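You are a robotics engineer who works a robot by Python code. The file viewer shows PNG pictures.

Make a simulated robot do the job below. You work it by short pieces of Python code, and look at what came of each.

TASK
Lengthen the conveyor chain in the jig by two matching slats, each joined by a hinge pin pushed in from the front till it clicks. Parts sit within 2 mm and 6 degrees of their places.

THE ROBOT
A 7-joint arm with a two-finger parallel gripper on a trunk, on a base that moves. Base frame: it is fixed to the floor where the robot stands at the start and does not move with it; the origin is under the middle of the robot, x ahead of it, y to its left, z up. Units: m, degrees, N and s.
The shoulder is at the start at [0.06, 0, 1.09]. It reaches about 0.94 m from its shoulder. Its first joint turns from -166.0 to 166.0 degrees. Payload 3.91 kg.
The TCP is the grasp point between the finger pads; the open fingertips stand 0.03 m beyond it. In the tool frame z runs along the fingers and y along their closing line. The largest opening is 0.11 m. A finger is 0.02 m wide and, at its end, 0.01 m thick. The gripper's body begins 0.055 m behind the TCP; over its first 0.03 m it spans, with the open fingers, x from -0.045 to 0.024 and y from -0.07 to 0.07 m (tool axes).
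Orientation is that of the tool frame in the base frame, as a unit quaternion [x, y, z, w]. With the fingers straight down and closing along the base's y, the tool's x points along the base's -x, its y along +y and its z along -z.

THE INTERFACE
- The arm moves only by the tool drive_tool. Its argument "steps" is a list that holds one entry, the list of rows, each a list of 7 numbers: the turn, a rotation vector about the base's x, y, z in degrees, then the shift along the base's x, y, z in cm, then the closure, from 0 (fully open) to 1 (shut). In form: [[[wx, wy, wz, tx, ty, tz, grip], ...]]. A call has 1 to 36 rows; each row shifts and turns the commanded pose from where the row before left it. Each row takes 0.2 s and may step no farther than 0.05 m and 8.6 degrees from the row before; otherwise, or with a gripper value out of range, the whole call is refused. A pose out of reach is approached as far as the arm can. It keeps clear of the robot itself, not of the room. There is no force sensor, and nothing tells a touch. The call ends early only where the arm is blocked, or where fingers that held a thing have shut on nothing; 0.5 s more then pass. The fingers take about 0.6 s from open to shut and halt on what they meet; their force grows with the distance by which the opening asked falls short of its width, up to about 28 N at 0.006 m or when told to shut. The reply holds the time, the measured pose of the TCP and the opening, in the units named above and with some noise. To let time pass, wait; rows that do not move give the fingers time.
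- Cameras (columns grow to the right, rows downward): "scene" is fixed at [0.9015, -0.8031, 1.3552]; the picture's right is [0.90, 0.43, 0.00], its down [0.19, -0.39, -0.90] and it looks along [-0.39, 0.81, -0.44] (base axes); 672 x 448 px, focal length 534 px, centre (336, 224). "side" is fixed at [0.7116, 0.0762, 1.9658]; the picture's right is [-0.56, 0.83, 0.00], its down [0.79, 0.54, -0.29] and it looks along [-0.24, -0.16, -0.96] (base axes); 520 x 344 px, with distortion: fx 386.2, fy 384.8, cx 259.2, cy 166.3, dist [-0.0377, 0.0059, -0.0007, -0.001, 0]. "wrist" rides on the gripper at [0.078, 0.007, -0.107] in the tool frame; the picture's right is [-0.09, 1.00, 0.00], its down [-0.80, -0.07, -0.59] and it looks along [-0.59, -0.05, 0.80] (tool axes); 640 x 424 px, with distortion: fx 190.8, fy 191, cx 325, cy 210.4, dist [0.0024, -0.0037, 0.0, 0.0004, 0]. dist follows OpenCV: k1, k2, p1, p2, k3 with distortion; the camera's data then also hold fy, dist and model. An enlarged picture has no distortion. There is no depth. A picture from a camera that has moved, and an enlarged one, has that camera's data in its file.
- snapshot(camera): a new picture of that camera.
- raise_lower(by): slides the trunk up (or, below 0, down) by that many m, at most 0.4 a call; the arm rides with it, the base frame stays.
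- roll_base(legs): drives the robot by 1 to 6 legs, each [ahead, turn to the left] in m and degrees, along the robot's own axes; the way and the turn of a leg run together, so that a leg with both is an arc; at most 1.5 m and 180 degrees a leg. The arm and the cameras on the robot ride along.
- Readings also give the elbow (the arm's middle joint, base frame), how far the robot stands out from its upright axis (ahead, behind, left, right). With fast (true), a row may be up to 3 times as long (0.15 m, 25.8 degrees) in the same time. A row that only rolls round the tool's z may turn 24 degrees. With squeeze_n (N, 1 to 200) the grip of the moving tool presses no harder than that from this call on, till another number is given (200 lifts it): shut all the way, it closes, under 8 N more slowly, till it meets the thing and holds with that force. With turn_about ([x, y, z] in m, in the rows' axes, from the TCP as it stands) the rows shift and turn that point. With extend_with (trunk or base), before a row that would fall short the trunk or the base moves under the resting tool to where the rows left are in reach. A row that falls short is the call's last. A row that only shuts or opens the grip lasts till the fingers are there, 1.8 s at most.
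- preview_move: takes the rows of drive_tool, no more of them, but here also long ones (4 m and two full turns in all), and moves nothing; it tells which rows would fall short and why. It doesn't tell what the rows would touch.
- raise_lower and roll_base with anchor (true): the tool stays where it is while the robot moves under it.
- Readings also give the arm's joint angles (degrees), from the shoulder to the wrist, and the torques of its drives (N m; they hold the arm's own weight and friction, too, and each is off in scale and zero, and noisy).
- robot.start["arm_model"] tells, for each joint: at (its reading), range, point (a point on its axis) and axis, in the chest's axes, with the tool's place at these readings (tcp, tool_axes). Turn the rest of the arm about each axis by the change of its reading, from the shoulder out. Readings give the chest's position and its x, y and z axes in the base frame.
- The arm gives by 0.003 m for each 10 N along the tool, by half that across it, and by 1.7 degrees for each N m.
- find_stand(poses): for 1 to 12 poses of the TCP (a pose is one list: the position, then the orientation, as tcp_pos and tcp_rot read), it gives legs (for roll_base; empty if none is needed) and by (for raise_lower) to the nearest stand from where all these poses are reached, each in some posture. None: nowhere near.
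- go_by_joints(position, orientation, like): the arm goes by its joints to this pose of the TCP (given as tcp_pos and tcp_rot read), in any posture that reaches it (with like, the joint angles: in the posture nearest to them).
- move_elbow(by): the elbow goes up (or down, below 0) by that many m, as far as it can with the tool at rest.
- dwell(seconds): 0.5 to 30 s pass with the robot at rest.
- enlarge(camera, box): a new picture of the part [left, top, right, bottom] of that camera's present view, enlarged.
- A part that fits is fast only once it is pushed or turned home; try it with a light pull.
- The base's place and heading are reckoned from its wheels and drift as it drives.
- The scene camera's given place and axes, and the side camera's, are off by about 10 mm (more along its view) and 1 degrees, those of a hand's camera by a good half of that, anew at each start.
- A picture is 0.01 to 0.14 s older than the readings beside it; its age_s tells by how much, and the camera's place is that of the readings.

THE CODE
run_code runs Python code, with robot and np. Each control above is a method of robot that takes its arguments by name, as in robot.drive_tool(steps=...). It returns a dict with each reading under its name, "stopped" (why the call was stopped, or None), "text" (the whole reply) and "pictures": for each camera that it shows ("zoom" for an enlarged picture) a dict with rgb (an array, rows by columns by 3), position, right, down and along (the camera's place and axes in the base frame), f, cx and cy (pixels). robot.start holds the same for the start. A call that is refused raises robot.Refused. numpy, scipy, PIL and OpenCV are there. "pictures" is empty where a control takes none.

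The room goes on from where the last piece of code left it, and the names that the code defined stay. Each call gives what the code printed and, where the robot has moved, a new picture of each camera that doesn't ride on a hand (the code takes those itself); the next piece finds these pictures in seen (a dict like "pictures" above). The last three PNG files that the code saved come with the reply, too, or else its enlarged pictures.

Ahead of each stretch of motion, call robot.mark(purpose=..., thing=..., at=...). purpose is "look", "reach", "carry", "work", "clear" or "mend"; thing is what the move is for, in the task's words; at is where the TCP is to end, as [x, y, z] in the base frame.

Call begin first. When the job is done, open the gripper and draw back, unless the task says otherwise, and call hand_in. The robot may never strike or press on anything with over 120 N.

Request:
begin()

```text
The code runs in /workdir/runs/start0.
time: 0.0
tcp_pos: [0.2706, -0.3115, 1.1629]
tcp_rot: [0.0, 1.0, 0.0, 0.0]
opening: 0.1099
joint angles: [-40.4, -16.7, -84.1, 112.9, -17.8, 69.8, -37.1]
joint torques: [-0.09, 4.85, 2.48, -5.66, -0.07, 0.01, -0.03]
elbow: [0.0061, -0.0961, 1.4568]
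trunk travel left (down, up): [-0.535, 0.075]
robot x, y, heading: [0.0006, -0.001, 0.3]
stands out: [0.323, 0.25, 0.258, 0.382]
chest position: [0.0006, 0.0002, 1.0897]
chest axes: [[1.0, 0.0, 0.0], [0.0, 1.0, 0.0], [0.0, 0.0, 1.0]]
at 0 s; pictures: scene, side
```

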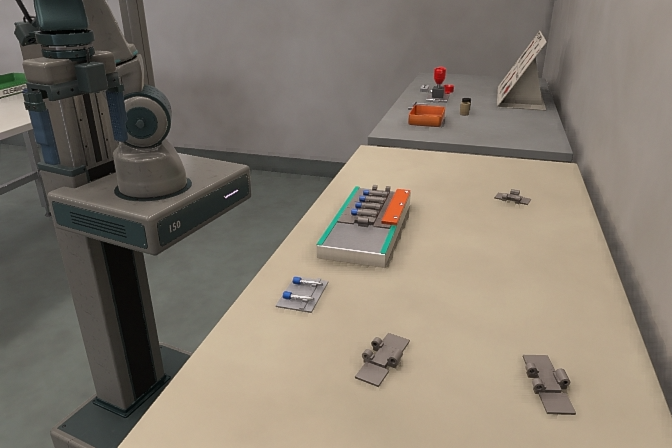

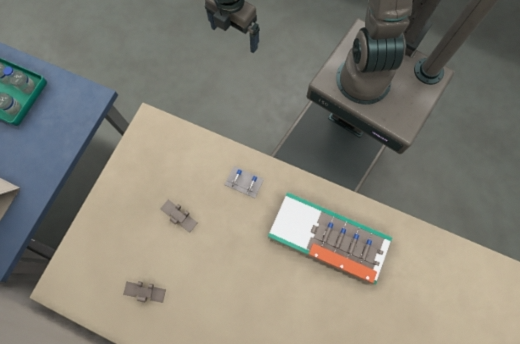

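```python
from PIL import Image
print(robot.start.keys())
print(robot.start['arm_model'])
for k,v in robot.start['pictures'].items():
    print(k,{a:b for a,b in v.items() if a!='rgb'})
def save(p,name):
    Image.fromarray(np.asarray(p['rgb']).astype(np.uint8)).save(name)
Z={}
def zoom(cam,box,name):
    r=robot.enlarge(camera=cam,box=box)
    p=r['pictures']['zoom']; Z[name]=p; save(p,name+'.png')
    print(name,p['rgb'].shape,{a:b for a,b in p.items() if a!='rgb'})
    return p
zoom('scene',[305,175,425,275],'jig_sc')
zoom('side',[260,185,400,290],'jig_si')
zoom('scene',[265,262,345,322],'pin_sc')
```

```text
dict_keys(['stopped', 'text', 'time', 'tcp_pos', 'tcp_rot', 'opening', 'joint angles', 'joint torques', 'elbow', 'trunk travel left (down, up)', 'robot x, y, heading', 'stands out', 'chest position', 'chest axes', 'pictures', 'arm_model'])
{'at': [-40.43, -16.72, -84.07, 112.91, -17.75, 69.78, -37.07], 'range': [[-164.0, 164.0], [-84.0, 118.0], [-147.0, 147.0], [2.0, 147.0], [-164.0, 164.0], [-115.0, 115.0], [-172.0, 172.0]], 'point': [[0.06, 0.0, -0.1599], [0.06, 0.0, 0.0001], [0.0351, -0.0212, 0.1092], [0.004, -0.097, 0.3651], [0.0909, -0.1771, 0.3602], [0.2691, -0.3117, 0.278], [0.2691, -0.3117, 0.208]], 'axis': [[0.0, 0.0, -1.0], [-0.6485, 0.7612, 0.0], [-0.2189, -0.1865, 0.9577], [0.6582, 0.6964, 0.2861], [0.7487, -0.5657, -0.3455], [0.6028, 0.7979, -0.0001], [0.0, -0.0001, -1.0]], 'slides': [False, False, False, False, False, False, False], 'tcp': [0.2691, -0.3117, 0.073], 'tool_axes': [[-1.0, 0.0, 0.0], [0.0, 1.0, -0.0001], [0.0, -0.0001, -1.0]]}
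scene {'position': array([ 0.9015, -0.8031,  1.3552]), 'right': array([0.9029, 0.4298, 0.    ]), 'down': array([ 0.1879, -0.3947, -0.8994]), 'along': array([-0.3866,  0.8121, -0.4372]), 'f': 533.7, 'cx': 336.0, 'cy': 224.0, 'age_s': 0.038}
wrist {'position': array([ 0.1921, -0.3051,  1.269 ]), 'right': array([8.800e-02, 9.961e-01, 3.000e-04]), 'down': array([ 0.8011, -0.0709,  0.5944]), 'along': array([ 0.5921, -0.0521, -0.8042]), 'f': 190.8, 'cx': 325.0, 'cy': 210.4, 'fy': 191.0, 'dist': array([ 0.0024, -0.0037,  0.    ,  0.0004,  0.    ]), 'model': 'radial', 'age_s': 0.029}
side {'position': array([0.7116, 0.0762, 1.9658]), 'right': array([-0.5633,  0.8262,  0.    ]), 'down': array([ 0.7917,  0.5398, -0.2859]), 'along': array([-0.2362, -0.1611, -0.9583]), 'f': 386.2, 'cx': 259.2, 'cy': 166.3, 'fy': 384.8, 'dist': array([-0.0377,  0.0059, -0.0007, -0.001 ,  0.    ]), 'model': 'radial', 'age_s': 0.036}
jig_sc (448, 672, 3) {'position': array([ 0.9015, -0.8031,  1.3552]), 'right': array([0.9029, 0.4298, 0.    ]), 'down': array([ 0.1879, -0.3947, -0.8994]), 'along': array([-0.3866,  0.8121, -0.4372]), 'f': 2391.1, 'cx': 206.1, 'cy': 219.5, 'age_s': 0.038}
jig_si (347, 520, 3) {'position': array([0.7116, 0.0762, 1.9658]), 'right': array([-0.5633,  0.8262,  0.    ]), 'down': array([ 0.7917,  0.5398, -0.2859]), 'along': array([-0.2362, -0.1611, -0.9583]), 'f': 1254.4, 'cx': 27.5, 'cy': -61.1, 'age_s': 0.036}
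pin_sc (448, 672, 3) {'position': array([ 0.9015, -0.8031,  1.3552]), 'right': array([0.9029, 0.4298, 0.    ]), 'down': array([ 0.1879, -0.3947, -0.8994]), 'along': array([-0.3866,  0.8121, -0.4372]), 'f': 3985.2, 'cx': 567.5, 'cy': -283.7, 'age_s': 0.038}
at 0 s; pictures: jig_sc.png, jig_si.png, pin_sc.png
```

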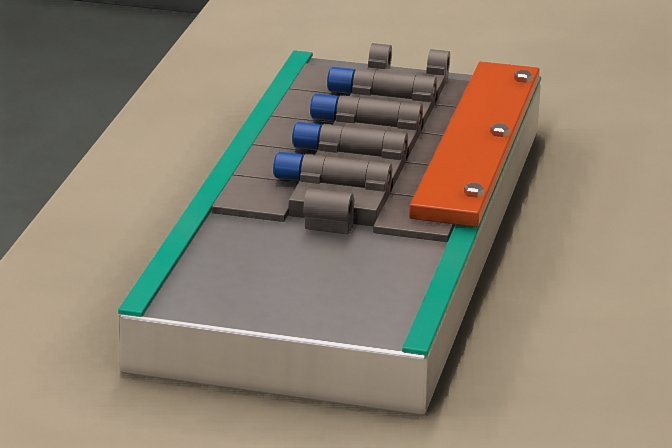

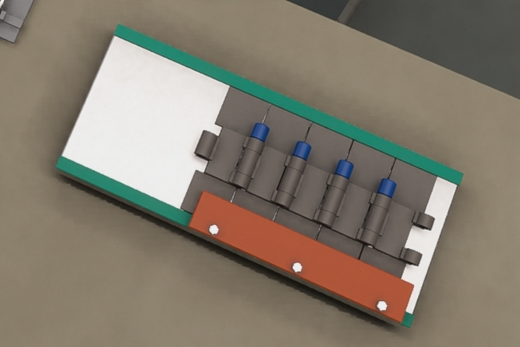

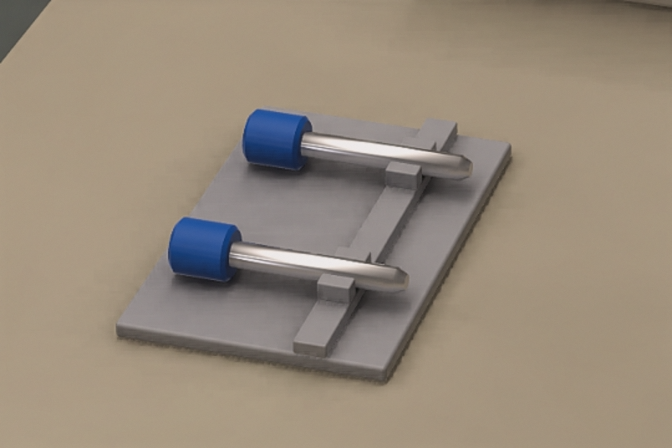

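```python
zoom('scene',[335,325,431,389],'A_sc')
zoom('scene',[495,348,603,420],'B_sc')
zoom('scene',[477,174,549,222],'C_sc')
```

```text
A_sc (448, 672, 3) {'position': array([ 0.9015, -0.8031,  1.3552]), 'right': array([0.9029, 0.4298, 0.    ]), 'down': array([ 0.1879, -0.3947, -0.8994]), 'along': array([-0.3866,  0.8121, -0.4372]), 'f': 3736.1, 'cx': 7.0, 'cy': -707.0, 'age_s': 0.038}
B_sc (448, 672, 3) {'position': array([ 0.9015, -0.8031,  1.3552]), 'right': array([0.9029, 0.4298, 0.    ]), 'down': array([ 0.1879, -0.3947, -0.8994]), 'along': array([-0.3866,  0.8121, -0.4372]), 'f': 3321.0, 'cx': -989.3, 'cy': -771.6, 'age_s': 0.038}
C_sc (448, 672, 3) {'position': array([ 0.9015, -0.8031,  1.3552]), 'right': array([0.9029, 0.4298, 0.    ]), 'down': array([ 0.1879, -0.3947, -0.8994]), 'along': array([-0.3866,  0.8121, -0.4372]), 'f': 4981.5, 'cx': -1316.0, 'cy': 466.7, 'age_s': 0.038}
at 0 s; pictures: A_sc.png, B_sc.png, C_sc.png
```

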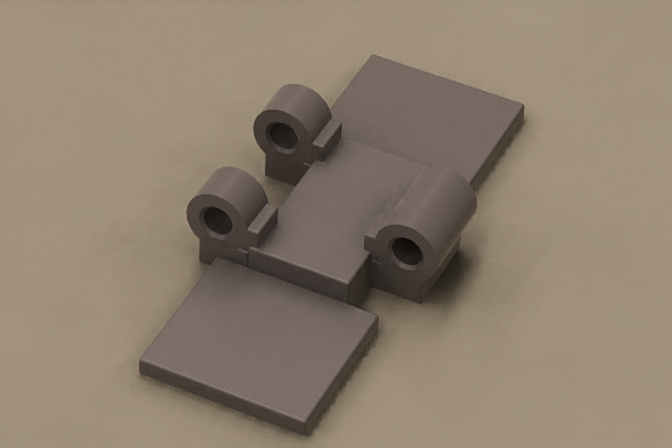

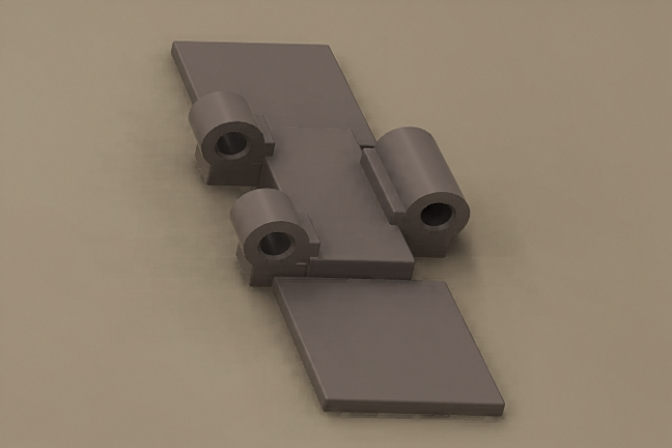

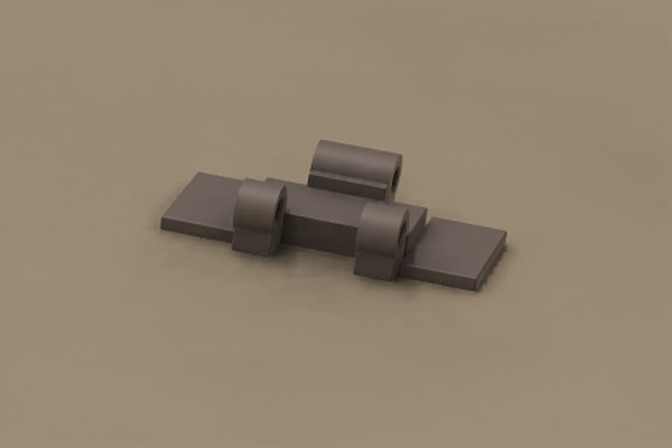

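```python
zoom('side',[140,190,218,242],'A_si')
zoom('side',[106,266,184,318],'B_si')
zoom('side',[206,156,284,208],'pin_si')
```

```text
A_si (347, 520, 3) {'position': array([0.7116, 0.0762, 1.9658]), 'right': array([-0.5633,  0.8262,  0.    ]), 'down': array([ 0.7917,  0.5398, -0.2859]), 'along': array([-0.2362, -0.1611, -0.9583]), 'f': 2547.5, 'cx': 790.6, 'cy': -157.1, 'age_s': 0.036}
B_si (347, 520, 3) {'position': array([0.7116, 0.0762, 1.9658]), 'right': array([-0.5633,  0.8262,  0.    ]), 'down': array([ 0.7917,  0.5398, -0.2859]), 'along': array([-0.2362, -0.1611, -0.9583]), 'f': 2498.8, 'cx': 1004.8, 'cy': -650.3, 'age_s': 0.036}
pin_si (347, 520, 3) {'position': array([0.7116, 0.0762, 1.9658]), 'right': array([-0.5633,  0.8262,  0.    ]), 'down': array([ 0.7917,  0.5398, -0.2859]), 'along': array([-0.2362, -0.1611, -0.9583]), 'f': 2564.2, 'cx': 354.2, 'cy': 68.4, 'age_s': 0.036}
at 0 s; pictures: A_si.png, B_si.png, pin_si.png
```

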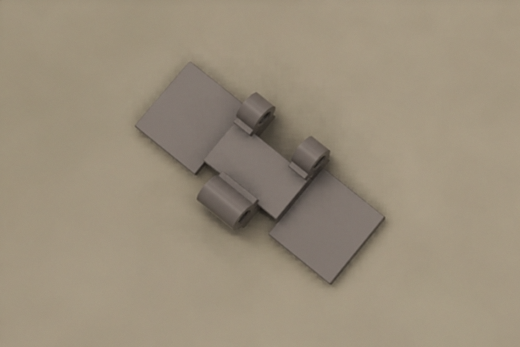

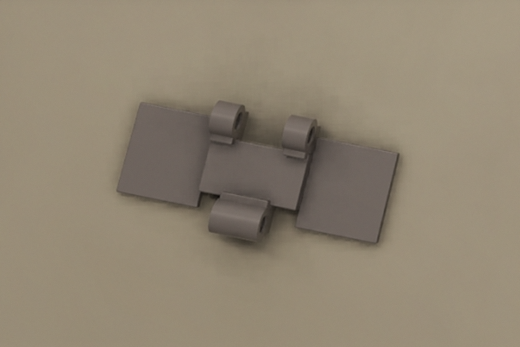

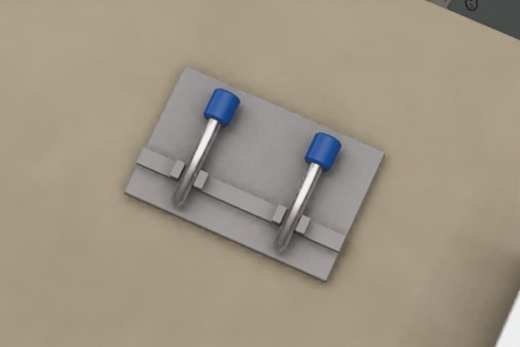

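```python
zoom('scene',[330,200,402,248],'end_sc')
zoom('side',[290,208,368,260],'end_si')
r=robot.snapshot(camera='wrist'); W0=r['pictures']['wrist']; save(W0,'w0.png')
```

```text
end_sc (448, 672, 3) {'position': array([ 0.9015, -0.8031,  1.3552]), 'right': array([0.9029, 0.4298, 0.    ]), 'down': array([ 0.1879, -0.3947, -0.8994]), 'along': array([-0.3866,  0.8121, -0.4372]), 'f': 4981.5, 'cx': 56.0, 'cy': 224.0, 'age_s': 0.038}
end_si (347, 520, 3) {'position': array([0.7116, 0.0762, 1.9658]), 'right': array([-0.5633,  0.8262,  0.    ]), 'down': array([ 0.7917,  0.5398, -0.2859]), 'along': array([-0.2362, -0.1611, -0.9583]), 'f': 2535.2, 'cx': -200.7, 'cy': -275.1, 'age_s': 0.036}
at 0 s; pictures: end_sc.png, end_si.png, w0.png
```

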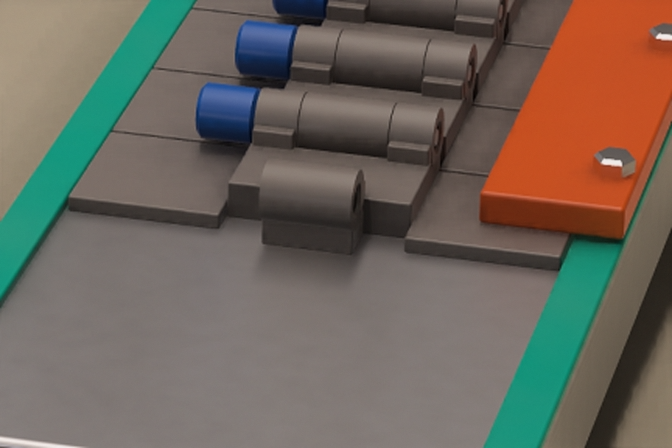

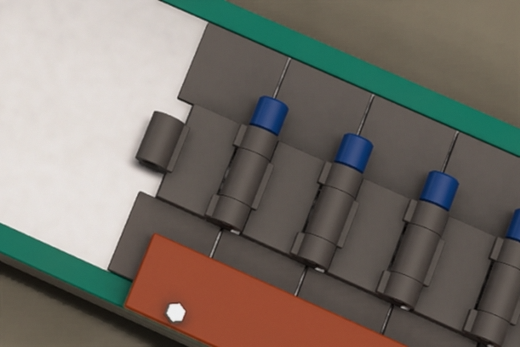

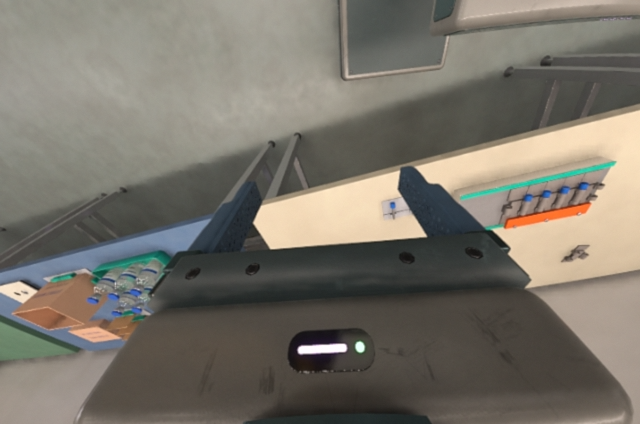

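```python
import cv2
from scipy.spatial.transform import Rotation as Rot
from scipy.optimize import least_squares
np.set_printoptions(precision=4,suppress=True,linewidth=150)
def camR(p):
    M=np.array([p['right'],p['down'],p['along']]).T
    U,S,Vt=np.linalg.svd(M); return U@Vt
def norm_xy(p,uv):
    K=np.array([[p['f'],0,p['cx']],[0,p.get('fy',p['f']),p['cy']],[0,0,1]])
    d=p.get('dist',None)
    if d is None: d=np.zeros(5)
    return cv2.undistortPoints(np.array(uv,float).reshape(1,1,2),K,np.array(d,float)).ravel()
def ray(p,uv):
    x=norm_xy(p,uv); d=camR(p)@np.array([x[0],x[1],1]); return np.array(p['position']),d/np.linalg.norm(d)
def tri(*obs):
    A=np.zeros((3,3));b=np.zeros(3);rs=[]
    for n,uv in obs:
        o,d=ray(Z[n],uv);P=np.eye(3)-np.outer(d,d);A+=P;b+=P@o;rs.append((o,P))
    X=np.linalg.solve(A,b); return X,[round(np.linalg.norm(P@(X-o))*1000,1) for o,P in rs]
def onz(n,uv,z):
    o,d=ray(Z[n],uv); return o+d*(z-o[2])/d[2]
pts={
'A1':(('A_sc',(139,360)),('A_si',(191,62))),
'A2':(('A_sc',(305,421)),('A_si',(135,126))),
'A3':(('A_sc',(524,104)),('A_si',(331,283))),
'A4':(('A_sc',(373,54)),('A_si',(384,217))),
'B1':(('B_sc',(325,400)),('B_si',(141,102))),
'B2':(('B_sc',(504,403)),('B_si',(117,191))),
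'B3':(('B_sc',(329,45)),('B_si',(377,242))),
'B4':(('B_sc',(173,41)),('B_si',(398,153))),
'T1':(('pin_sc',(117,325)),('pin_si',(186,67))),
'T2':(('pin_sc',(385,368)),('pin_si',(125,192))),
'T3':(('pin_sc',(511,144)),('pin_si',(326,281))),
'J1':(('jig_sc',(119,311)),('jig_si',(119,24))),
'J2':(('jig_sc',(426,351)),('jig_si',(57,166))),
'J3':(('jig_sc',(294,51)),('jig_si',(463,174))),
'O1':(('jig_sc',(411,205)),('jig_si',(204,191))),
'O2':(('jig_sc',(478,212)),('jig_si',(190,226))),
'O3':(('jig_sc',(540,67)),('jig_si',(401,322))),
'O4':(('jig_sc',(478,62)),('jig_si',(413,285))),
'S1':(('end_sc',(69,197)),('end_si',(208,23))),
'S2':(('end_sc',(560,256)),('end_si',(108,270))),
}
P={}
for k,o in pts.items():
    P[k],e=tri(*o); print(k,P[k],e)
for a,b in ['A1 A2'.split(),'A2 A3'.split(),'A3 A4'.split(),'A4 A1'.split(),'B1 B2'.split(),'B2 B3'.split(),'B3 B4'.split(),'B4 B1'.split(),'S1 S2'.split(),'J1 J2'.split(),'J1 J3'.split(),'T1 T2'.split(),'T2 T3'.split()]:
    d=P[b]-P[a];print(a,b,np.linalg.norm(d),np.degrees(np.arctan2(d[1],d[0])))
```

```text
A1 [ 0.6749 -0.2758  0.8424] [np.float64(4.1), np.float64(4.1)]
A2 [ 0.7115 -0.2784  0.8432] [np.float64(3.8), np.float64(3.8)]
A3 [ 0.718  -0.1649  0.8411] [np.float64(4.0), np.float64(4.0)]
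A4 [ 0.682  -0.1628  0.8414] [np.float64(4.3), np.float64(4.3)]
B1 [ 0.9252 -0.2296  0.8415] [np.float64(1.6), np.float64(1.6)]
B2 [ 0.9586 -0.2147  0.8416] [np.float64(1.3), np.float64(1.3)]
B3 [ 0.9135 -0.1104  0.8398] [np.float64(2.2), np.float64(2.2)]
B4 [ 0.8801 -0.1253  0.8403] [np.float64(2.2), np.float64(2.2)]
T1 [ 0.4831 -0.1742  0.8412] [np.float64(6.2), np.float64(6.2)]
T2 [ 0.5461 -0.1633  0.8413] [np.float64(5.7), np.float64(5.7)]
T3 [ 0.5288 -0.0656  0.8396] [np.float64(5.9), np.float64(5.9)]
J1 [0.4668 0.0065 0.8667] [np.float64(6.8), np.float64(6.8)]
J2 [0.6014 0.0299 0.8665] [np.float64(5.5), np.float64(5.5)]
J3 [0.4099 0.3257 0.8625] [np.float64(7.5), np.float64(7.5)]
O1 [0.5492 0.1463 0.8737] [np.float64(5.9), np.float64(5.9)]
O2 [0.5806 0.1518 0.874 ] [np.float64(5.6), np.float64(5.6)]
O3 [0.5481 0.3391 0.8716] [np.float64(6.3), np.float64(6.3)]
O4 [0.5159 0.3328 0.8712] [np.float64(5.9), np.float64(5.9)]
S1 [0.4591 0.1178 0.8672] [np.float64(6.8), np.float64(6.8)]
S2 [0.5717 0.1375 0.8666] [np.float64(5.3), np.float64(5.3)]
A1 A2 0.036687761853510664 -4.133825741828452
A2 A3 0.11374998898158703 86.75034872067648
A3 A4 0.03604923006394551 176.7186379096843
A4 A1 0.11318968610399706 -93.56645232657273
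B1 B2 0.03666081939994209 24.04451845350603
B2 B3 0.11364283237738008 113.41574700564283
B3 B4 0.036567339389103705 -156.05775008459526
B4 B1 0.11370326333143191 -66.63229855368373
S1 S2 0.11434233456275693 9.946638549859713
J1 J2 0.1366008413444489 9.880437077718057
J1 J3 0.3242692424486393 100.11019125173168
T1 T2 0.06395857440538114 9.77751930508707
T2 T3 0.09930938449865737 100.06463866799491
at 0 s; pictures: none, as the robot has not moved
```

```python
c=[onz('C_sc',uv,0.84) for uv in [(161,219),(476,279),(507,231),(199,173)]]
print(c,[np.linalg.norm(c[i]-c[i-1]) for i in range(4)])
zoom('scene',[0,70,150,170],'g_sc')
zoom('side',[190,0,280,60],'g_si')
zoom('wrist',[160,100,520,340],'g_w')
```

```text
[array([0.7332, 0.4561, 0.84  ]), array([0.8135, 0.4509, 0.84  ]), array([0.8166, 0.4869, 0.84  ]), array([0.7365, 0.4926, 0.84  ])] [np.float64(0.03665616234160742), np.float64(0.08052092517823375), np.float64(0.036126109427502606), np.float64(0.08032488391517562)]
g_sc (448, 672, 3) {'position': array([ 0.9015, -0.8031,  1.3552]), 'right': array([0.9029, 0.4298, 0.    ]), 'down': array([ 0.1879, -0.3947, -0.8994]), 'along': array([-0.3866,  0.8121, -0.4372]), 'f': 2391.1, 'cx': 1505.3, 'cy': 689.9, 'age_s': 0.038}
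g_si (347, 520, 3) {'position': array([0.7116, 0.0762, 1.9658]), 'right': array([-0.5633,  0.8262,  0.    ]), 'down': array([ 0.7917,  0.5398, -0.2859]), 'along': array([-0.2362, -0.1611, -0.9583]), 'f': 2188.7, 'cx': 397.7, 'cy': 952.4, 'age_s': 0.036}
g_w (422, 640, 3) {'position': array([ 0.1921, -0.3051,  1.269 ]), 'right': array([0.088 , 0.9961, 0.0003]), 'down': array([ 0.8011, -0.0709,  0.5944]), 'along': array([ 0.5921, -0.0521, -0.8042]), 'f': 335.0, 'cx': 293.5, 'cy': 194.1, 'age_s': 0.029}
at 0 s; pictures: g_sc.png, g_si.png, g_w.png
```

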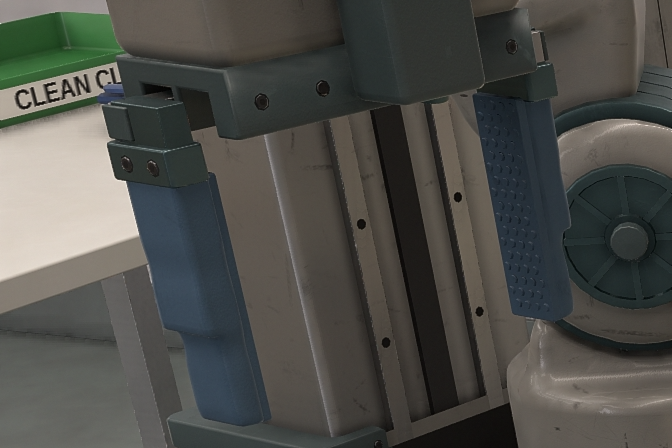

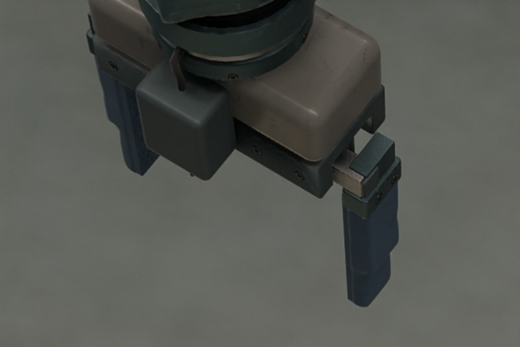

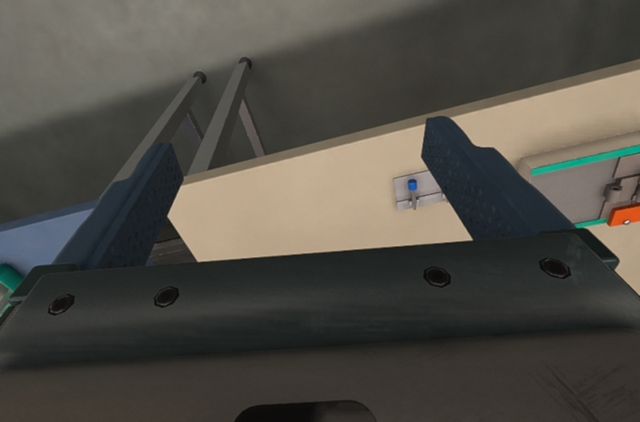

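```python
zoom('wrist',[450,135,625,251],'w0_jig')
zoom('wrist',[365,155,471,225],'w0_fr')
zoom('wrist',[205,165,311,235],'w0_fl')
```

```text
w0_jig (422, 640, 3) {'position': array([ 0.1921, -0.3051,  1.269 ]), 'right': array([0.088 , 0.9961, 0.0003]), 'down': array([ 0.8011, -0.0709,  0.5944]), 'along': array([ 0.5921, -0.0521, -0.8042]), 'f': 674.6, 'cx': -441.3, 'cy': 273.8, 'age_s': 0.029}
w0_fr (422, 640, 3) {'position': array([ 0.1921, -0.3051,  1.269 ]), 'right': array([0.088 , 0.9961, 0.0003]), 'down': array([ 0.8011, -0.0709,  0.5944]), 'along': array([ 0.5921, -0.0521, -0.8042]), 'f': 1152.9, 'cx': -241.3, 'cy': 334.2, 'age_s': 0.029}
w0_fl (422, 640, 3) {'position': array([ 0.1921, -0.3051,  1.269 ]), 'right': array([0.088 , 0.9961, 0.0003]), 'down': array([ 0.8011, -0.0709,  0.5944]), 'along': array([ 0.5921, -0.0521, -0.8042]), 'f': 1151.8, 'cx': 724.6, 'cy': 273.7, 'age_s': 0.029}
at 0 s; pictures: w0_jig.png, w0_fr.png, w0_fl.png
```

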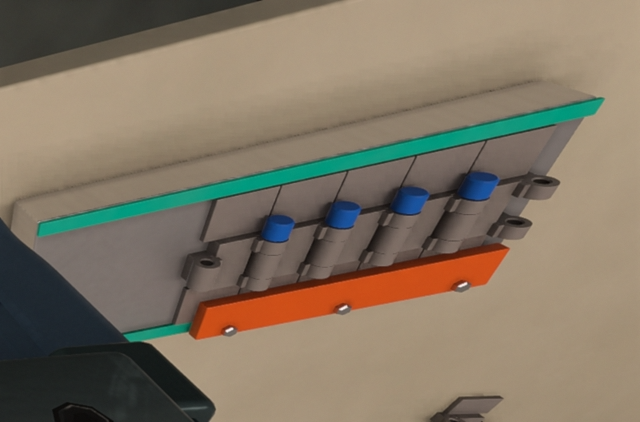

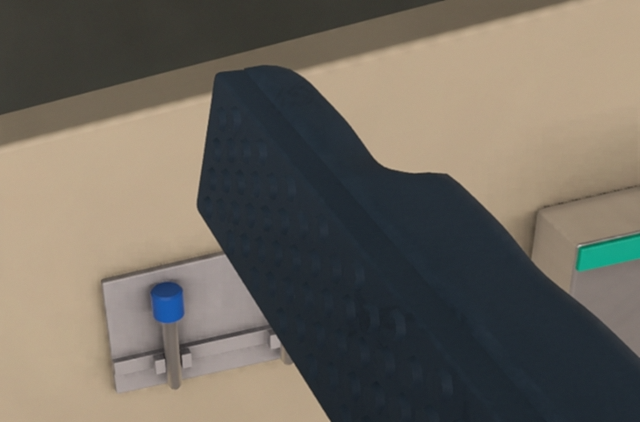

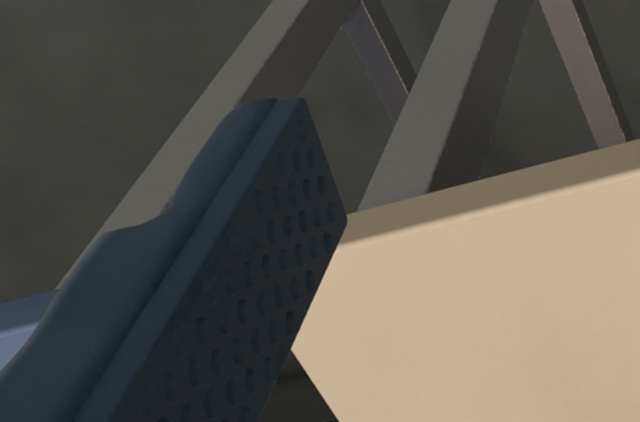

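```python
for i in range(5):
    r=robot.snapshot(camera='wrist'); p=r['pictures']['wrist']
    print(r.get('tcp_pos'),r.get('tcp_rot'),p['position'],p['along'])
print(r['text'])
def proj(p,X,c=None):
    R=camR(p);o=np.array(p['position'])
    if c is not None:
        o=o+R@c[:3]; R=R@Rot.from_rotvec(c[3:6]).as_matrix()
    Y=(np.atleast_2d(X)-o)@R
    x=Y[:,:2]/Y[:,2:]
    d=p.get('dist',None)
    if d is not None:
        k1,k2,p1,p2,k3=d; r2=(x**2).sum(1); xx,yy=x[:,0],x[:,1]
        s=1+k1*r2+k2*r2**2+k3*r2**3
        x=np.c_[xx*s+2*p1*xx*yy+p2*(r2+2*xx**2),yy*s+p1*(r2+2*yy**2)+2*p2*xx*yy]
    return x*[p['f'],p.get('fy',p['f'])]+[p['cx'],p['cy']]
T0=np.array([0.2706,-0.3115,1.1629]);R0=Rot.from_quat([0,1,0,0]).as_matrix()
for n in ['w0_fr','w0_fl','g_sc','g_si']:
    print(n,[ (sx,sy,proj(Z[n],T0+R0@[sx*.01,sy*.055,.03])[0].round()) for sx in (1,-1) for sy in (1,-1)])
zoom('scene',[95,115,149,151],'g_sc2')
zoom('scene',[20,135,74,171],'g_sc3')
zoom('side',[232,26,277,56],'g_si2')
```

```text
None None [ 0.1921 -0.3051  1.269 ] [ 0.5921 -0.0521 -0.8042]
None None [ 0.1921 -0.3051  1.269 ] [ 0.5921 -0.0521 -0.8042]
None None [ 0.1921 -0.3051  1.269 ] [ 0.5921 -0.0521 -0.8042]
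None None [ 0.1921 -0.3051  1.269 ] [ 0.5921 -0.0521 -0.8042]
None None [ 0.1921 -0.3051  1.269 ] [ 0.5921 -0.0521 -0.8042]
taken
w0_fr [(1, 1, array([184., 104.])), (1, -1, array([-656.,  171.])), (-1, 1, array([165., 237.])), (-1, -1, array([-614.,  295.]))]
w0_fl [(1, 1, array([1149.,   44.])), (1, -1, array([310., 111.])), (-1, 1, array([1131.,  176.])), (-1, -1, array([352., 234.]))]
g_sc [(1, 1, array([463., 277.])), (1, -1, array([169., 373.])), (-1, 1, array([508., 284.])), (-1, -1, array([216., 382.]))]
g_si [(1, 1, array([350., 271.])), (1, -1, array([147., 150.])), (-1, 1, array([324., 303.])), (-1, -1, array([121., 182.]))]
g_sc2 (448, 672, 3) {'position': array([ 0.9015, -0.8031,  1.3552]), 'right': array([0.9029, 0.4298, 0.    ]), 'down': array([ 0.1879, -0.3947, -0.8994]), 'along': array([-0.3866,  0.8121, -0.4372]), 'f': 6642.0, 'cx': 2999.1, 'cy': 1356.4, 'age_s': 0.038}
g_sc3 (448, 672, 3) {'position': array([ 0.9015, -0.8031,  1.3552]), 'right': array([0.9029, 0.4298, 0.    ]), 'down': array([ 0.1879, -0.3947, -0.8994]), 'along': array([-0.3866,  0.8121, -0.4372]), 'f': 6642.0, 'cx': 3932.4, 'cy': 1107.6, 'age_s': 0.038}
g_si2 (347, 520, 3) {'position': array([0.7116, 0.0762, 1.9658]), 'right': array([-0.5633,  0.8262,  0.    ]), 'down': array([ 0.7917,  0.5398, -0.2859]), 'along': array([-0.2362, -0.1611, -0.9583]), 'f': 4395.7, 'cx': 313.3, 'cy': 1609.9, 'age_s': 0.036}
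at 0 s; pictures: g_sc2.png, g_sc3.png, g_si2.png
```

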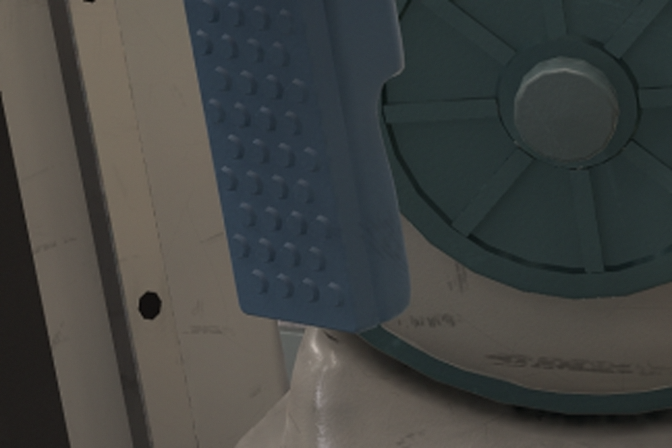

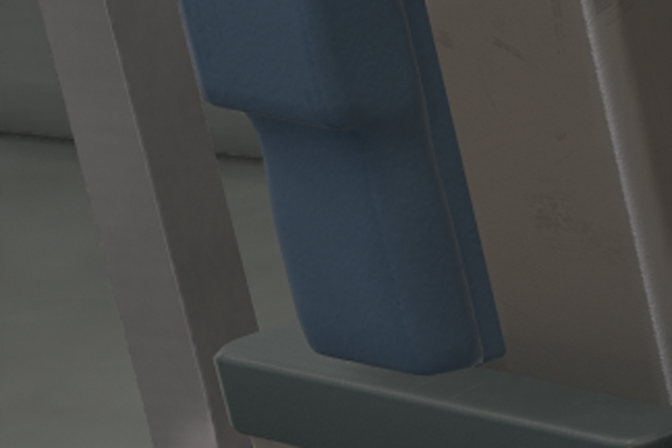

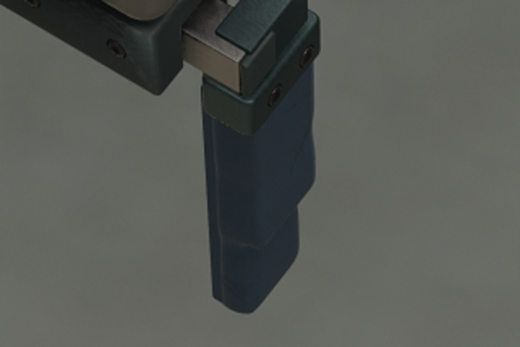

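```python
def camof(n):
    p=Z[n]
    if np.allclose(p['position'],[0.9015,-0.8031,1.3552]): return 0
    if np.allclose(p['position'],[0.7116,0.0762,1.9658]): return 1
    return 2
obs={k:list(v) for k,v in pts.items()}
obs['J1'].append(('w0_jig',(39,223))); obs['J3'].append(('w0_jig',(605,98)))
obs['O1'].append(('w0_jig',(207,308))); obs['O2'].append(('w0_jig',(197,339))); obs['O4'].append(('w0_jig',(510,247))); obs['O3'].append(('w0_jig',(489,282)))
obs['T1'].append(('w0_fr',(103,280))); obs['T2'].append(('w0_fr',(116,391)))
T0=np.array(Z['w0_fr']['position'])-R0@[0.078,0.007,-0.107]; print(T0)
tip=lambda sx,sy:T0+R0@[sx*.01,sy*.055,.03]
known=[('w0_fr',(215,72),tip(1,1)),('w0_fr',(196,206),tip(-1,1)),('w0_fl',(303,96),tip(1,-1)),('w0_fl',(348,221),tip(-1,-1)),
('g_sc2',(241,314),tip(1,1)),('g_sc2',(357,334),tip(-1,1)),('g_sc3',(506,358),tip(-1,-1)),('g_si2',(212,298),tip(-1,1))]
groups=[['A1','A2','A3','A4','B1','B2','B3','B4'],['T1','T2','T3'],['J1','J2','J3'],['O1','O2','O3','O4'],['S1','S2']]
def BA(obs,known,groups,verbose=True):
    keys=list(obs)
    x0=np.r_[np.zeros(18),np.concatenate([tri(*obs[k])[0] for k in keys])]
    def res(x,show=False):
        C=x[:18].reshape(3,6);X=dict(zip(keys,x[18:].reshape(-1,3)));r=[]
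        for i,s in enumerate([1,1,.55]):
            r+=list(C[i]/(s*np.array([.007,.007,.012,.012,.012,.012])))
        for k in keys:
            for n,uv in obs[k]:
                e=proj(Z[n],X[k],C[camof(n)])[0]-uv; r+=list(e/1.2)
                if show and np.abs(e).max()>2: print(k,n,e)
        for n,uv,Xk in known:
            e=proj(Z[n],Xk,C[camof(n)])[0]-uv; r+=list(e/4)
            if show: print('kn',n,e)
        for g in groups:
            z=np.array([X[k][2] for k in g]); r+=list((z-z.mean())/0.0001)
        return np.array(r)
    s=least_squares(res,x0,x_scale=0.001)
    res(s.x,verbose)
    cov=np.linalg.inv(s.jac.T@s.jac); sd=np.sqrt(np.diag(cov))
    return s.x[:18].reshape(3,6),dict(zip(keys,s.x[18:].reshape(-1,3))),dict(zip(keys,sd[18:].reshape(-1,3))),sd[:18].reshape(3,6)
C,P,SD,CS=BA(obs,known,groups)
print(C,CS)
for k in P: print(k,P[k],SD[k])
```

```text
[ 0.2701 -0.3121  1.162 ]
kn w0_fr [-0.4372 -1.9222]
kn w0_fr [-2.2786  5.0568]
kn w0_fl [-0.8507 -4.0433]
kn w0_fl [-0.1189  0.814 ]
kn g_sc2 [-3.93   -1.2613]
kn g_sc2 [1.7057 0.1675]
kn g_sc3 [ 2.4884 -0.59  ]
kn g_si2 [1.8368 3.0406]
[[ 0.001  -0.0072 -0.0147  0.0038 -0.0109 -0.0056]
 [ 0.0001 -0.004   0.0094 -0.0022 -0.0108 -0.0029]
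 [-0.0028  0.001   0.007  -0.0017  0.0029  0.0129]] [[0.0034 0.0015 0.0035 0.0016 0.003  0.0021]
 [0.004  0.0044 0.0048 0.004  0.0039 0.0032]
 [0.0005 0.0005 0.0007 0.0028 0.0027 0.0026]]
A1 [ 0.6762 -0.2826  0.8555] [0.002  0.0015 0.0017]
A2 [ 0.7124 -0.2843  0.8556] [0.0022 0.0015 0.0017]
A3 [ 0.7182 -0.1721  0.8555] [0.0021 0.0018 0.0017]
A4 [ 0.6824 -0.1703  0.8556] [0.002  0.0017 0.0017]
B1 [ 0.9243 -0.2346  0.8555] [0.0031 0.0023 0.0018]
B2 [ 0.9573 -0.2194  0.8555] [0.0032 0.0024 0.0018]
B3 [ 0.9115 -0.1169  0.8555] [0.003  0.0025 0.0018]
B4 [ 0.8784 -0.1317  0.8555] [0.0028 0.0024 0.0018]
T1 [ 0.4856 -0.1842  0.8555] [0.0012 0.0012 0.0016]
T2 [ 0.548  -0.1727  0.8556] [0.0014 0.0014 0.0016]
T3 [ 0.5305 -0.0766  0.8556] [0.0014 0.0017 0.0016]
J1 [ 0.4694 -0.0068  0.8835] [0.0013 0.0019 0.0017]
J2 [0.6018 0.0184 0.8835] [0.0017 0.0023 0.0017]
J3 [0.4127 0.3036 0.8835] [0.0019 0.0034 0.0017]
O1 [0.55   0.1308 0.8927] [0.0017 0.0027 0.0018]
O2 [0.5806 0.1372 0.8927] [0.0018 0.0028 0.0018]
O3 [0.5474 0.3195 0.8927] [0.0021 0.0037 0.0018]
O4 [0.5161 0.312  0.8927] [0.002  0.0036 0.0018]
S1 [0.4611 0.1025 0.8853] [0.0015 0.0024 0.0017]
S2 [0.5717 0.123  0.8853] [0.0017 0.0026 0.0017]
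at 0 s; pictures: none, as the robot has not moved
```

```python
def cray(n,uv):
    p=Z[n];c=C[camof(n)];R=camR(p);o=np.array(p['position'])+R@c[:3];R=R@Rot.from_rotvec(c[3:]).as_matrix()
    x=norm_xy(p,uv);d=R@[x[0],x[1],1];return o,d/np.linalg.norm(d)
def ctri(*ob):
    A=np.zeros((3,3));b=np.zeros(3);rs=[]
    for n,uv in ob:
        o,d=cray(n,uv);Q=np.eye(3)-np.outer(d,d);A+=Q;b+=Q@o;rs.append((o,Q))
    X=np.linalg.solve(A,b); return X,[float(round(np.linalg.norm(Q@(X-o))*1000,2)) for o,Q in rs]
def cplane(n,uv,p0,nv):
    o,d=cray(n,uv); return o+d*np.dot(np.array(p0)-o,nv)/np.dot(d,nv)
def Rz(deg): return Rot.from_euler('z',deg,degrees=True).as_matrix()
def frame(k):
    c=sum(P[k+str(i)] for i in (1,2,3,4))/4; a=P[k+'3']+P[k+'4']-P[k+'1']-P[k+'2']
    return c,np.degrees(np.arctan2(a[1],a[0]))
cA,hA=frame('A');cB,hB=frame('B');print(cA,hA,cB,hB)
loc=lambda X,c,h:(Rz(h).T@(X-c)*1000).round(1)
for nm,o in {'block':(('A_sc',(349,285)),('A_si',(204,162))),'wing in':(('A_sc',(378,316)),('A_si',(196,174)))}.items():
    X,e=ctri(*o);print('A',nm,loc(X,cA,hA),e)
for nm,o in {'block':(('B_sc',(413,262)),('B_si',(200,190))),'block2':(('B_sc',(349,128)),('B_si',(296,210))),'wing in':(('B_sc',(445,282)),('B_si',(197,207)))}.items():
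    X,e=ctri(*o);print('B',nm,loc(X,cB,hB),e)
for n,c,h,L in [('A_sc',cA,hA,[((215,220),-21),((282,135),11),((406,250),-10),((305,434),-56.2),((139,372),-56.2),((407,224),-10),((420,303),-10)]),('B_sc',cB,hB,[((275,244),-21),((232,145),11),((437,214),-10),((504,415),-56.2),((437,192),-10),((470,213),-10)]),('A_si',cA,hA,[((267,117),-11),((322,160),21),((245,218),10)])]:
    for uv,a in L:
        print(n,uv,loc(cplane(n,uv,c+Rz(h)@[a/1000,0,0],Rz(h)[:,0]),c,h))
d=P['J3']-P['J1'];hJ=np.degrees(np.arctan2(d[1],d[0]))-90;print(hJ)
cS=(P['S1']+P['S2'])/2
for nm,o in {'block':(('end_sc',(229,182)),('end_si',(194,103))),'block2':(('end_sc',(411,205)),('end_si',(157,195))),'wing in':(('end_sc',(218,214)),('end_si',(177,97))),'wing in2':(('end_sc',(405,237)),('end_si',(139,192))),'head':(('end_sc',(228,112)),('end_si',(269,115))),'head2':(('end_sc',(266,49)),('end_si',(355,153))),'kn':(('end_sc',(312,194)),('end_si',(161,141)))}.items():
    X,e=ctri(*o);print('S',nm,loc(X,cS,hJ),e)
for k in ['J1','J2','O1','O2','S1','S2']: print(k,loc(P[k],cS,hJ))
for nm,o in {'h1':(('pin_sc',(204,249)),('pin_si',(222,107))),'t1':(('pin_sc',(405,279)),('pin_si',(178,203))),'h2':(('pin_sc',(277,139)),('pin_si',(323,152))),'t2':(('pin_sc',(469,167)),('pin_si',(281,248)))}.items():
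    X,e=ctri(*o);P[nm]=X;print(nm,X,e)
```

```text
[ 0.6973 -0.2274  0.8555] 86.93662917613447 [ 0.9179 -0.1757  0.8555] 114.04079366276503
A block [-20.7 -11.4   4.5] [0.24, 0.24]
A wing in [-21.3 -17.9  -0.2] [0.1, 0.1]
B block [-20.5 -11.1   4.4] [0.1, 0.1]
B block2 [ 21.3 -11.1   4.9] [0.29, 0.29]
B wing in [-21.3 -18.3  -0.2] [0.03, 0.03]
A_sc (215, 220) [-21.  19.   9.]
A_sc (282, 135) [11.  19.1  8.5]
A_sc (406, 250) [-10.  -18.7   8.7]
A_sc (305, 434) [-56.2 -18.3  -3. ]
A_sc (139, 372) [-56.2  18.1  -3.3]
A_sc (407, 224) [-10.  -18.6  15.3]
A_sc (420, 303) [-10.  -22.5  -3.5]
B_sc (275, 244) [-21.   19.1   8.9]
B_sc (232, 145) [11.  18.8  8. ]
B_sc (437, 214) [-10.  -18.9   8.5]
B_sc (504, 415) [-56.2 -18.7  -3.1]
B_sc (437, 192) [-10.  -17.8  14.6]
B_sc (470, 213) [-10.  -25.9   9. ]
A_si (267, 117) [-11.   20.    7.7]
A_si (322, 160) [21.  20.3 10.5]
A_si (245, 218) [ 10.  -19.    6.3]
10.342943369651778
S block [-21.    6.7   5.2] [0.19, 0.19]
S block2 [20.8  6.8  4.8] [0.2, 0.2]
S wing in [-21.5  -0.5   0.4] [0.01, 0.01]
S wing in2 [21.6 -0.2  0.2] [0.27, 0.27]
S head [-28.7  36.8   8.4] [0.07, 0.07]
S head2 [-28.8  75.2   8. ] [0.07, 0.07]
S kn [-0.2 -0.2  8.1] [0.1, 0.1]
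J1 [ -67.7 -109.2   -1.8]
J2 [  67.  -108.2   -1.8]
O1 [36.3 11.8  7.4]
O2 [67.5 12.5  7.4]
S1 [-56.2  -0.2  -0. ]
S2 [56.2  0.2  0. ]
h1 [ 0.4932 -0.1584  0.8627] [0.04, 0.04]
t1 [ 0.54   -0.1488  0.8627] [0.28, 0.28]
h2 [ 0.4846 -0.1097  0.8628] [0.12, 0.12]
t2 [ 0.5309 -0.1     0.8624] [0.33, 0.33]
at 0 s; pictures: none, as the robot has not moved
```

```python
def toolR(hx):  # heading of tool x, fingers down
    return Rz(hx-180)@R0
def q(hx): return list(Rot.from_matrix(toolR(hx)).as_quat())
u=Rz(hJ)[:,0];v=Rz(hJ)[:,1]
gA=cA+Rz(hA)@[0,.011,.0315];gB=cB+Rz(hB)@[0,.011,.0315]
p1=cS+Rz(hJ)@[0,-.009,.0315];p2=p1-v*.038
poses=[list(gA)+q(hA+90),list(gB)+q(hB+90),list(gB+[0,0,.08])+q(hB+90),list(p1)+q(hJ+90),list(p2)+q(hJ+90),list(p2+[0,0,.06])+q(hJ+90),
 list(P['h1']+[0,0,.025])+q(hJ+180),list(P['h2']+[0,0,.025])+q(hJ+180),list(P['h2']+[0,0,.1])+q(hJ+180),list(p2-u*.08)+q(hJ+180),list(p2-u*.08+[0,0,.06])+q(hJ+180)]
poses=[[float(x) for x in p] for p in poses]
r=robot.find_stand(poses=poses);print(r)
Z['sc0']=robot.start['pictures']['scene'];Z['si0']=robot.start['pictures']['side'];Z['w0']=W0
for uv in [(143,103),(300,167),(519,262)]: print('table',cplane('si0',uv,[0,0,.852],[0,0,1]))
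print('chest',ctri(('sc0',(249,168)),('si0',(409,147))),ctri(('sc0',(152,222)),('si0',(308,86))))
zoom('scene',[30,130,290,303],'ch_sc');zoom('side',[260,20,500,210],'ch_si');zoom('wrist',[200,0,640,230],'ch_w')
```

```text
{'stopped': None, 'text': 'legs: [[0.0, -31.0], [0.4373, 0.0], [0.0, 31.0]]\nby: -0.3', 'legs': [[0.0, -31.0], [0.4373, 0.0], [0.0, 31.0]], 'by': -0.3, 'pictures': {}}
table [ 0.4783 -0.5437  0.852 ]
table [ 0.3757 -0.0204  0.852 ]
table [0.2608 0.6425 0.852 ]
chest (array([0.1694, 0.2087, 0.9227]), [1.76, 1.76]) (array([ 0.1729, -0.1308,  0.9231]), [1.76, 1.76])
ch_sc (448, 672, 3) {'position': array([ 0.9015, -0.8031,  1.3552]), 'right': array([0.9029, 0.4298, 0.    ]), 'down': array([ 0.1879, -0.3947, -0.8994]), 'along': array([-0.3866,  0.8121, -0.4372]), 'f': 1379.5, 'cx': 790.9, 'cy': 243.4, 'age_s': 0.038}
ch_si (347, 520, 3) {'position': array([0.7116, 0.0762, 1.9658]), 'right': array([-0.5633,  0.8262,  0.    ]), 'down': array([ 0.7917,  0.5398, -0.2859]), 'along': array([-0.2362, -0.1611, -0.9583]), 'f': 688.9, 'cx': 39.9, 'cy': 266.8, 'age_s': 0.036}
ch_w (422, 640, 3) {'position': array([ 0.1921, -0.3051,  1.269 ]), 'right': array([0.088 , 0.9961, 0.0003]), 'down': array([ 0.8011, -0.0709,  0.5944]), 'along': array([ 0.5921, -0.0521, -0.8042]), 'f': 264.7, 'cx': 174.6, 'cy': 327.3, 'age_s': 0.029}
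at 0 s; pictures: scene, side, ch_sc.png, ch_si.png, ch_w.png
```

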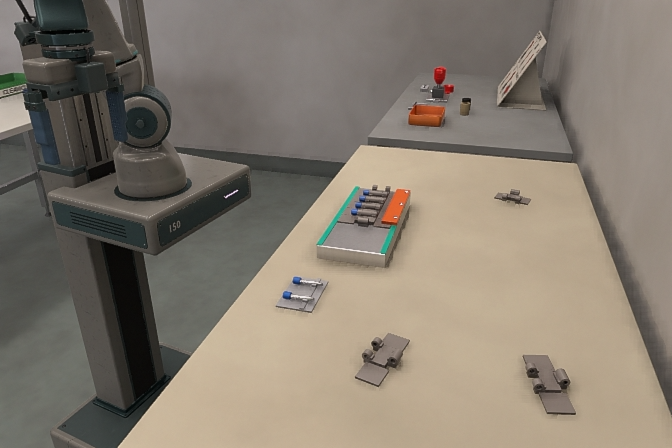

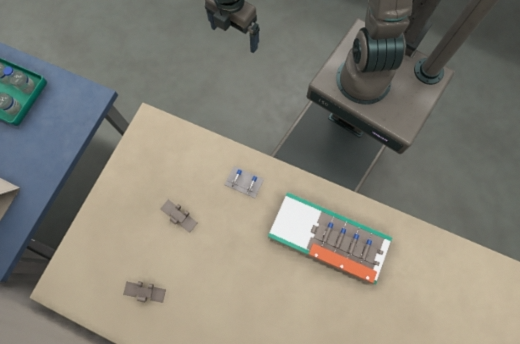

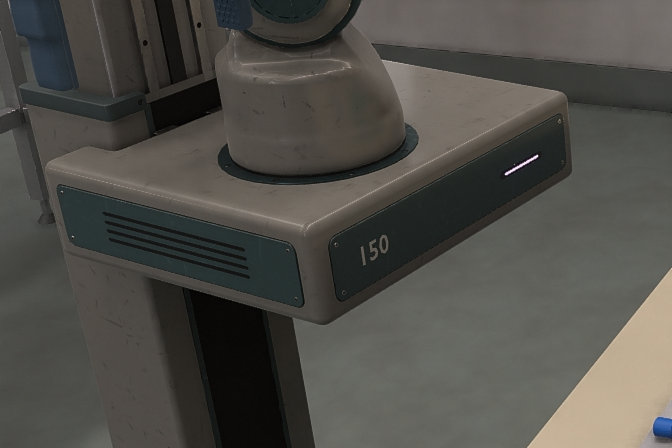

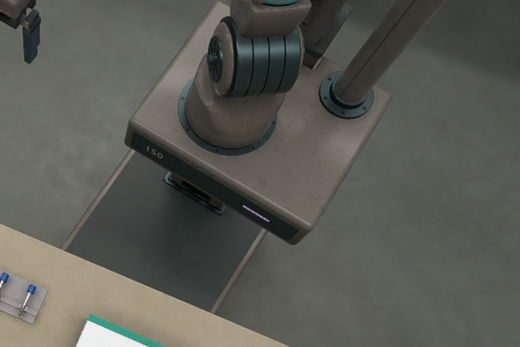

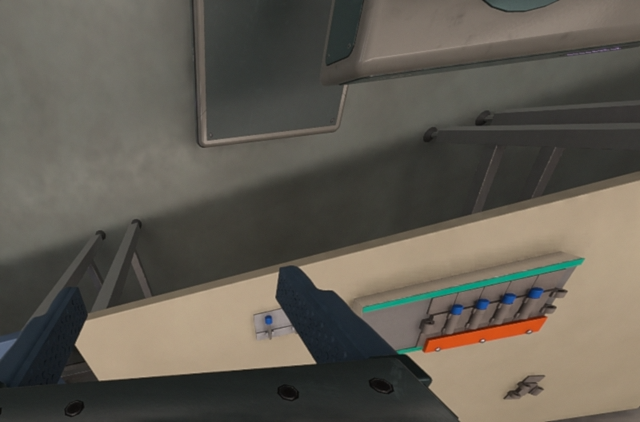

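```python
CMD={'p':T0.copy(),'R':R0.copy(),'g':0.0}
LOG=[]
def curve(ps,rad):
    ps=[np.array(p,float) for p in ps];out=[ps[0]]
    for i in range(1,len(ps)-1):
        a,b,c=ps[i-1],ps[i],ps[i+1]
        la=np.linalg.norm(b-a);lc=np.linalg.norm(c-b)
        ra=min(rad,la*(0.7 if i==1 else .5));rc=min(rad,lc*(0.7 if i==len(ps)-2 else .5))
        s=b+(a-b)/la*ra;e=b+(c-b)/lc*rc
        for t in np.linspace(0,1,20): out.append((1-t)**2*s+2*t*(1-t)*b+t*t*e)
    out.append(ps[-1]);out=np.array(out)
    s=np.r_[0,np.cumsum(np.linalg.norm(np.diff(out,axis=0),axis=1))]
    return out,s
def rows_to(ps,R=None,g=None,step=0.04,rad=0.05,rwin=(0,1),gwin=(0,1),nmin=2):
    ps=[CMD['p']]+list(ps);out,s=curve(ps,rad);L=s[-1]
    R=CMD['R'] if R is None else R; g=CMD['g'] if g is None else g
    rv=Rot.from_matrix(R@CMD['R'].T).as_rotvec(degrees=True)
    for n in range(nmin,37):
        t=(np.arange(n)+.5)/n; w=np.minimum(1,np.minimum(t,1-t)/0.3+0.05); f=np.r_[0,np.cumsum(w)]/w.sum()
        X=np.array([np.interp(f*L,s,out[:,k]) for k in range(3)]).T if L>1e-9 else np.tile(out[0],(n+1,1))
        fr=np.clip((f-rwin[0])/(rwin[1]-rwin[0]),0,1);fg=np.clip((f-gwin[0])/(gwin[1]-gwin[0]),0,1)
        if np.linalg.norm(np.diff(X,axis=0),axis=1).max()<=step and np.diff(fr).max()*np.linalg.norm(rv)<=8.3: break
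    rows=[[float(x) for x in np.r_[rv*(fr[i+1]-fr[i]),(X[i+1]-X[i])*100,CMD['g']+(g-CMD['g'])*fg[i+1]]] for i in range(n)]
    return rows,out[-1],R,g
def report(r):
    global LAST
    LAST=r;LOG.append((dict(CMD),{k:v for k,v in r.items() if k not in('pictures','text')}))
    e=Rot.from_matrix(Rot.from_quat(r['tcp_rot']).as_matrix()@CMD['R'].T).as_rotvec(degrees=True)
    print('t',r['time'],'stop',r['stopped'],'tcp',np.array(r['tcp_pos']),'err mm',((np.array(r['tcp_pos'])-CMD['p'])*1000).round(1),'rot',e.round(2),'open',r['opening'])
    print('  q',r['joint angles'],'tau',r['joint torques'],'chest',r['chest position'])
def move(ps,R=None,g=None,kw={},**k):
    rows,p,R,g=rows_to(ps,R,g,**k)
    r=robot.drive_tool(steps=[rows],**kw);CMD.update(p=p,R=R,g=g);report(r);return r
def prev(ps,R=None,g=None,**k):
    rows,p,R,g=rows_to(ps,R,g,**k);t=robot.preview_move(steps=[rows])['text'];print(len(rows),t);return t
def grip(g,**kw):
    r=robot.drive_tool(steps=[[[0,0,0,0,0,0,float(g)]]],**kw);CMD['g']=g;report(r);return r
G=lambda w:float(1-w/0.11)
def mark(pu,th,at): robot.mark(purpose=pu,thing=th,at=[float(x) for x in at])
def snap(name,cam='wrist'):
    p=robot.snapshot(camera=cam)['pictures'][cam];Z[name]=p;save(p,name+'.png');return p
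def zoom(cam,box,name):
    p=robot.enlarge(camera=cam,box=[int(round(b)) for b in box])['pictures']['zoom'];Z[name]=p;save(p,name+'.png');return p
def zat(cam,X,w,name):
    p=robot.snapshot(camera=cam)['pictures'][cam];H,W=p['rgb'].shape[:2]
    c=proj(p,X,C[['scene','side','wrist'].index(cam)])[0];h=w*H/W
    l=np.clip(c[0]-w/2,0,W-w);t=np.clip(c[1]-h/2,0,H-h)
    return zoom(cam,[l,t,l+w,t+h],name)
tgt=gA+[0,0,0.05]
prev([gA+[-0.03,-0.006,0.11],tgt],toolR(hA+90),G(0.062),step=0.045)
mark('reach','first matching slat',gA)
r=move([gA+[-0.03,-0.006,0.11],tgt],toolR(hA+90),G(0.062),step=0.045)
print(r['text'],r['pictures'].keys())
snap('w1');zat('wrist',cA,150,'w1_A');zat('scene',cA+[0,0,.03],130,'s1_A')
```

```text
15 every row is in reach
t 3.6 stop None tcp [ 0.6871 -0.2268  0.9355] err mm [ 0.8 -0.  -1.5] rot [-0.12 -0.23 -0.03] open 0.0616
  q [-137.2, -66.6, -127.1, 60.9, -50.0, 72.9, 7.1] tau [0.46, 30.53, 6.13, -3.5, -0.02, -0.07, -0.02] chest [0.0007, 0.0002, 1.0895]
time: 3.6
tcp_pos: [0.6871, -0.2268, 0.9355]
tcp_rot: [0.027, 1.0, -0.001, 0.002]
opening: 0.0616
joint angles: [-137.2, -66.6, -127.1, 60.9, -50.0, 72.9, 7.1]
joint torques: [0.46, 30.53, 6.13, -3.5, -0.02, -0.07, -0.02]
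elbow: [0.3432, -0.2189, 1.2199]
joints allow a turn about the tool's z of: [170.0, -180.0]
trunk travel left (down, up): [-0.535, 0.075]
robot x, y, heading: [0.0006, -0.001, 0.3]
stands out: [0.732, 0.25, 0.258, 0.308]
chest position: [0.0007, 0.0002, 1.0895]
chest axes: [[1.0, 0.0, -0.0001], [0.0, 1.0, 0.0], [0.0001, 0.0, 1.0]] dict_keys([])
at 4 s; pictures: scene, side, w1.png, w1_A.png, s1_A.png
```

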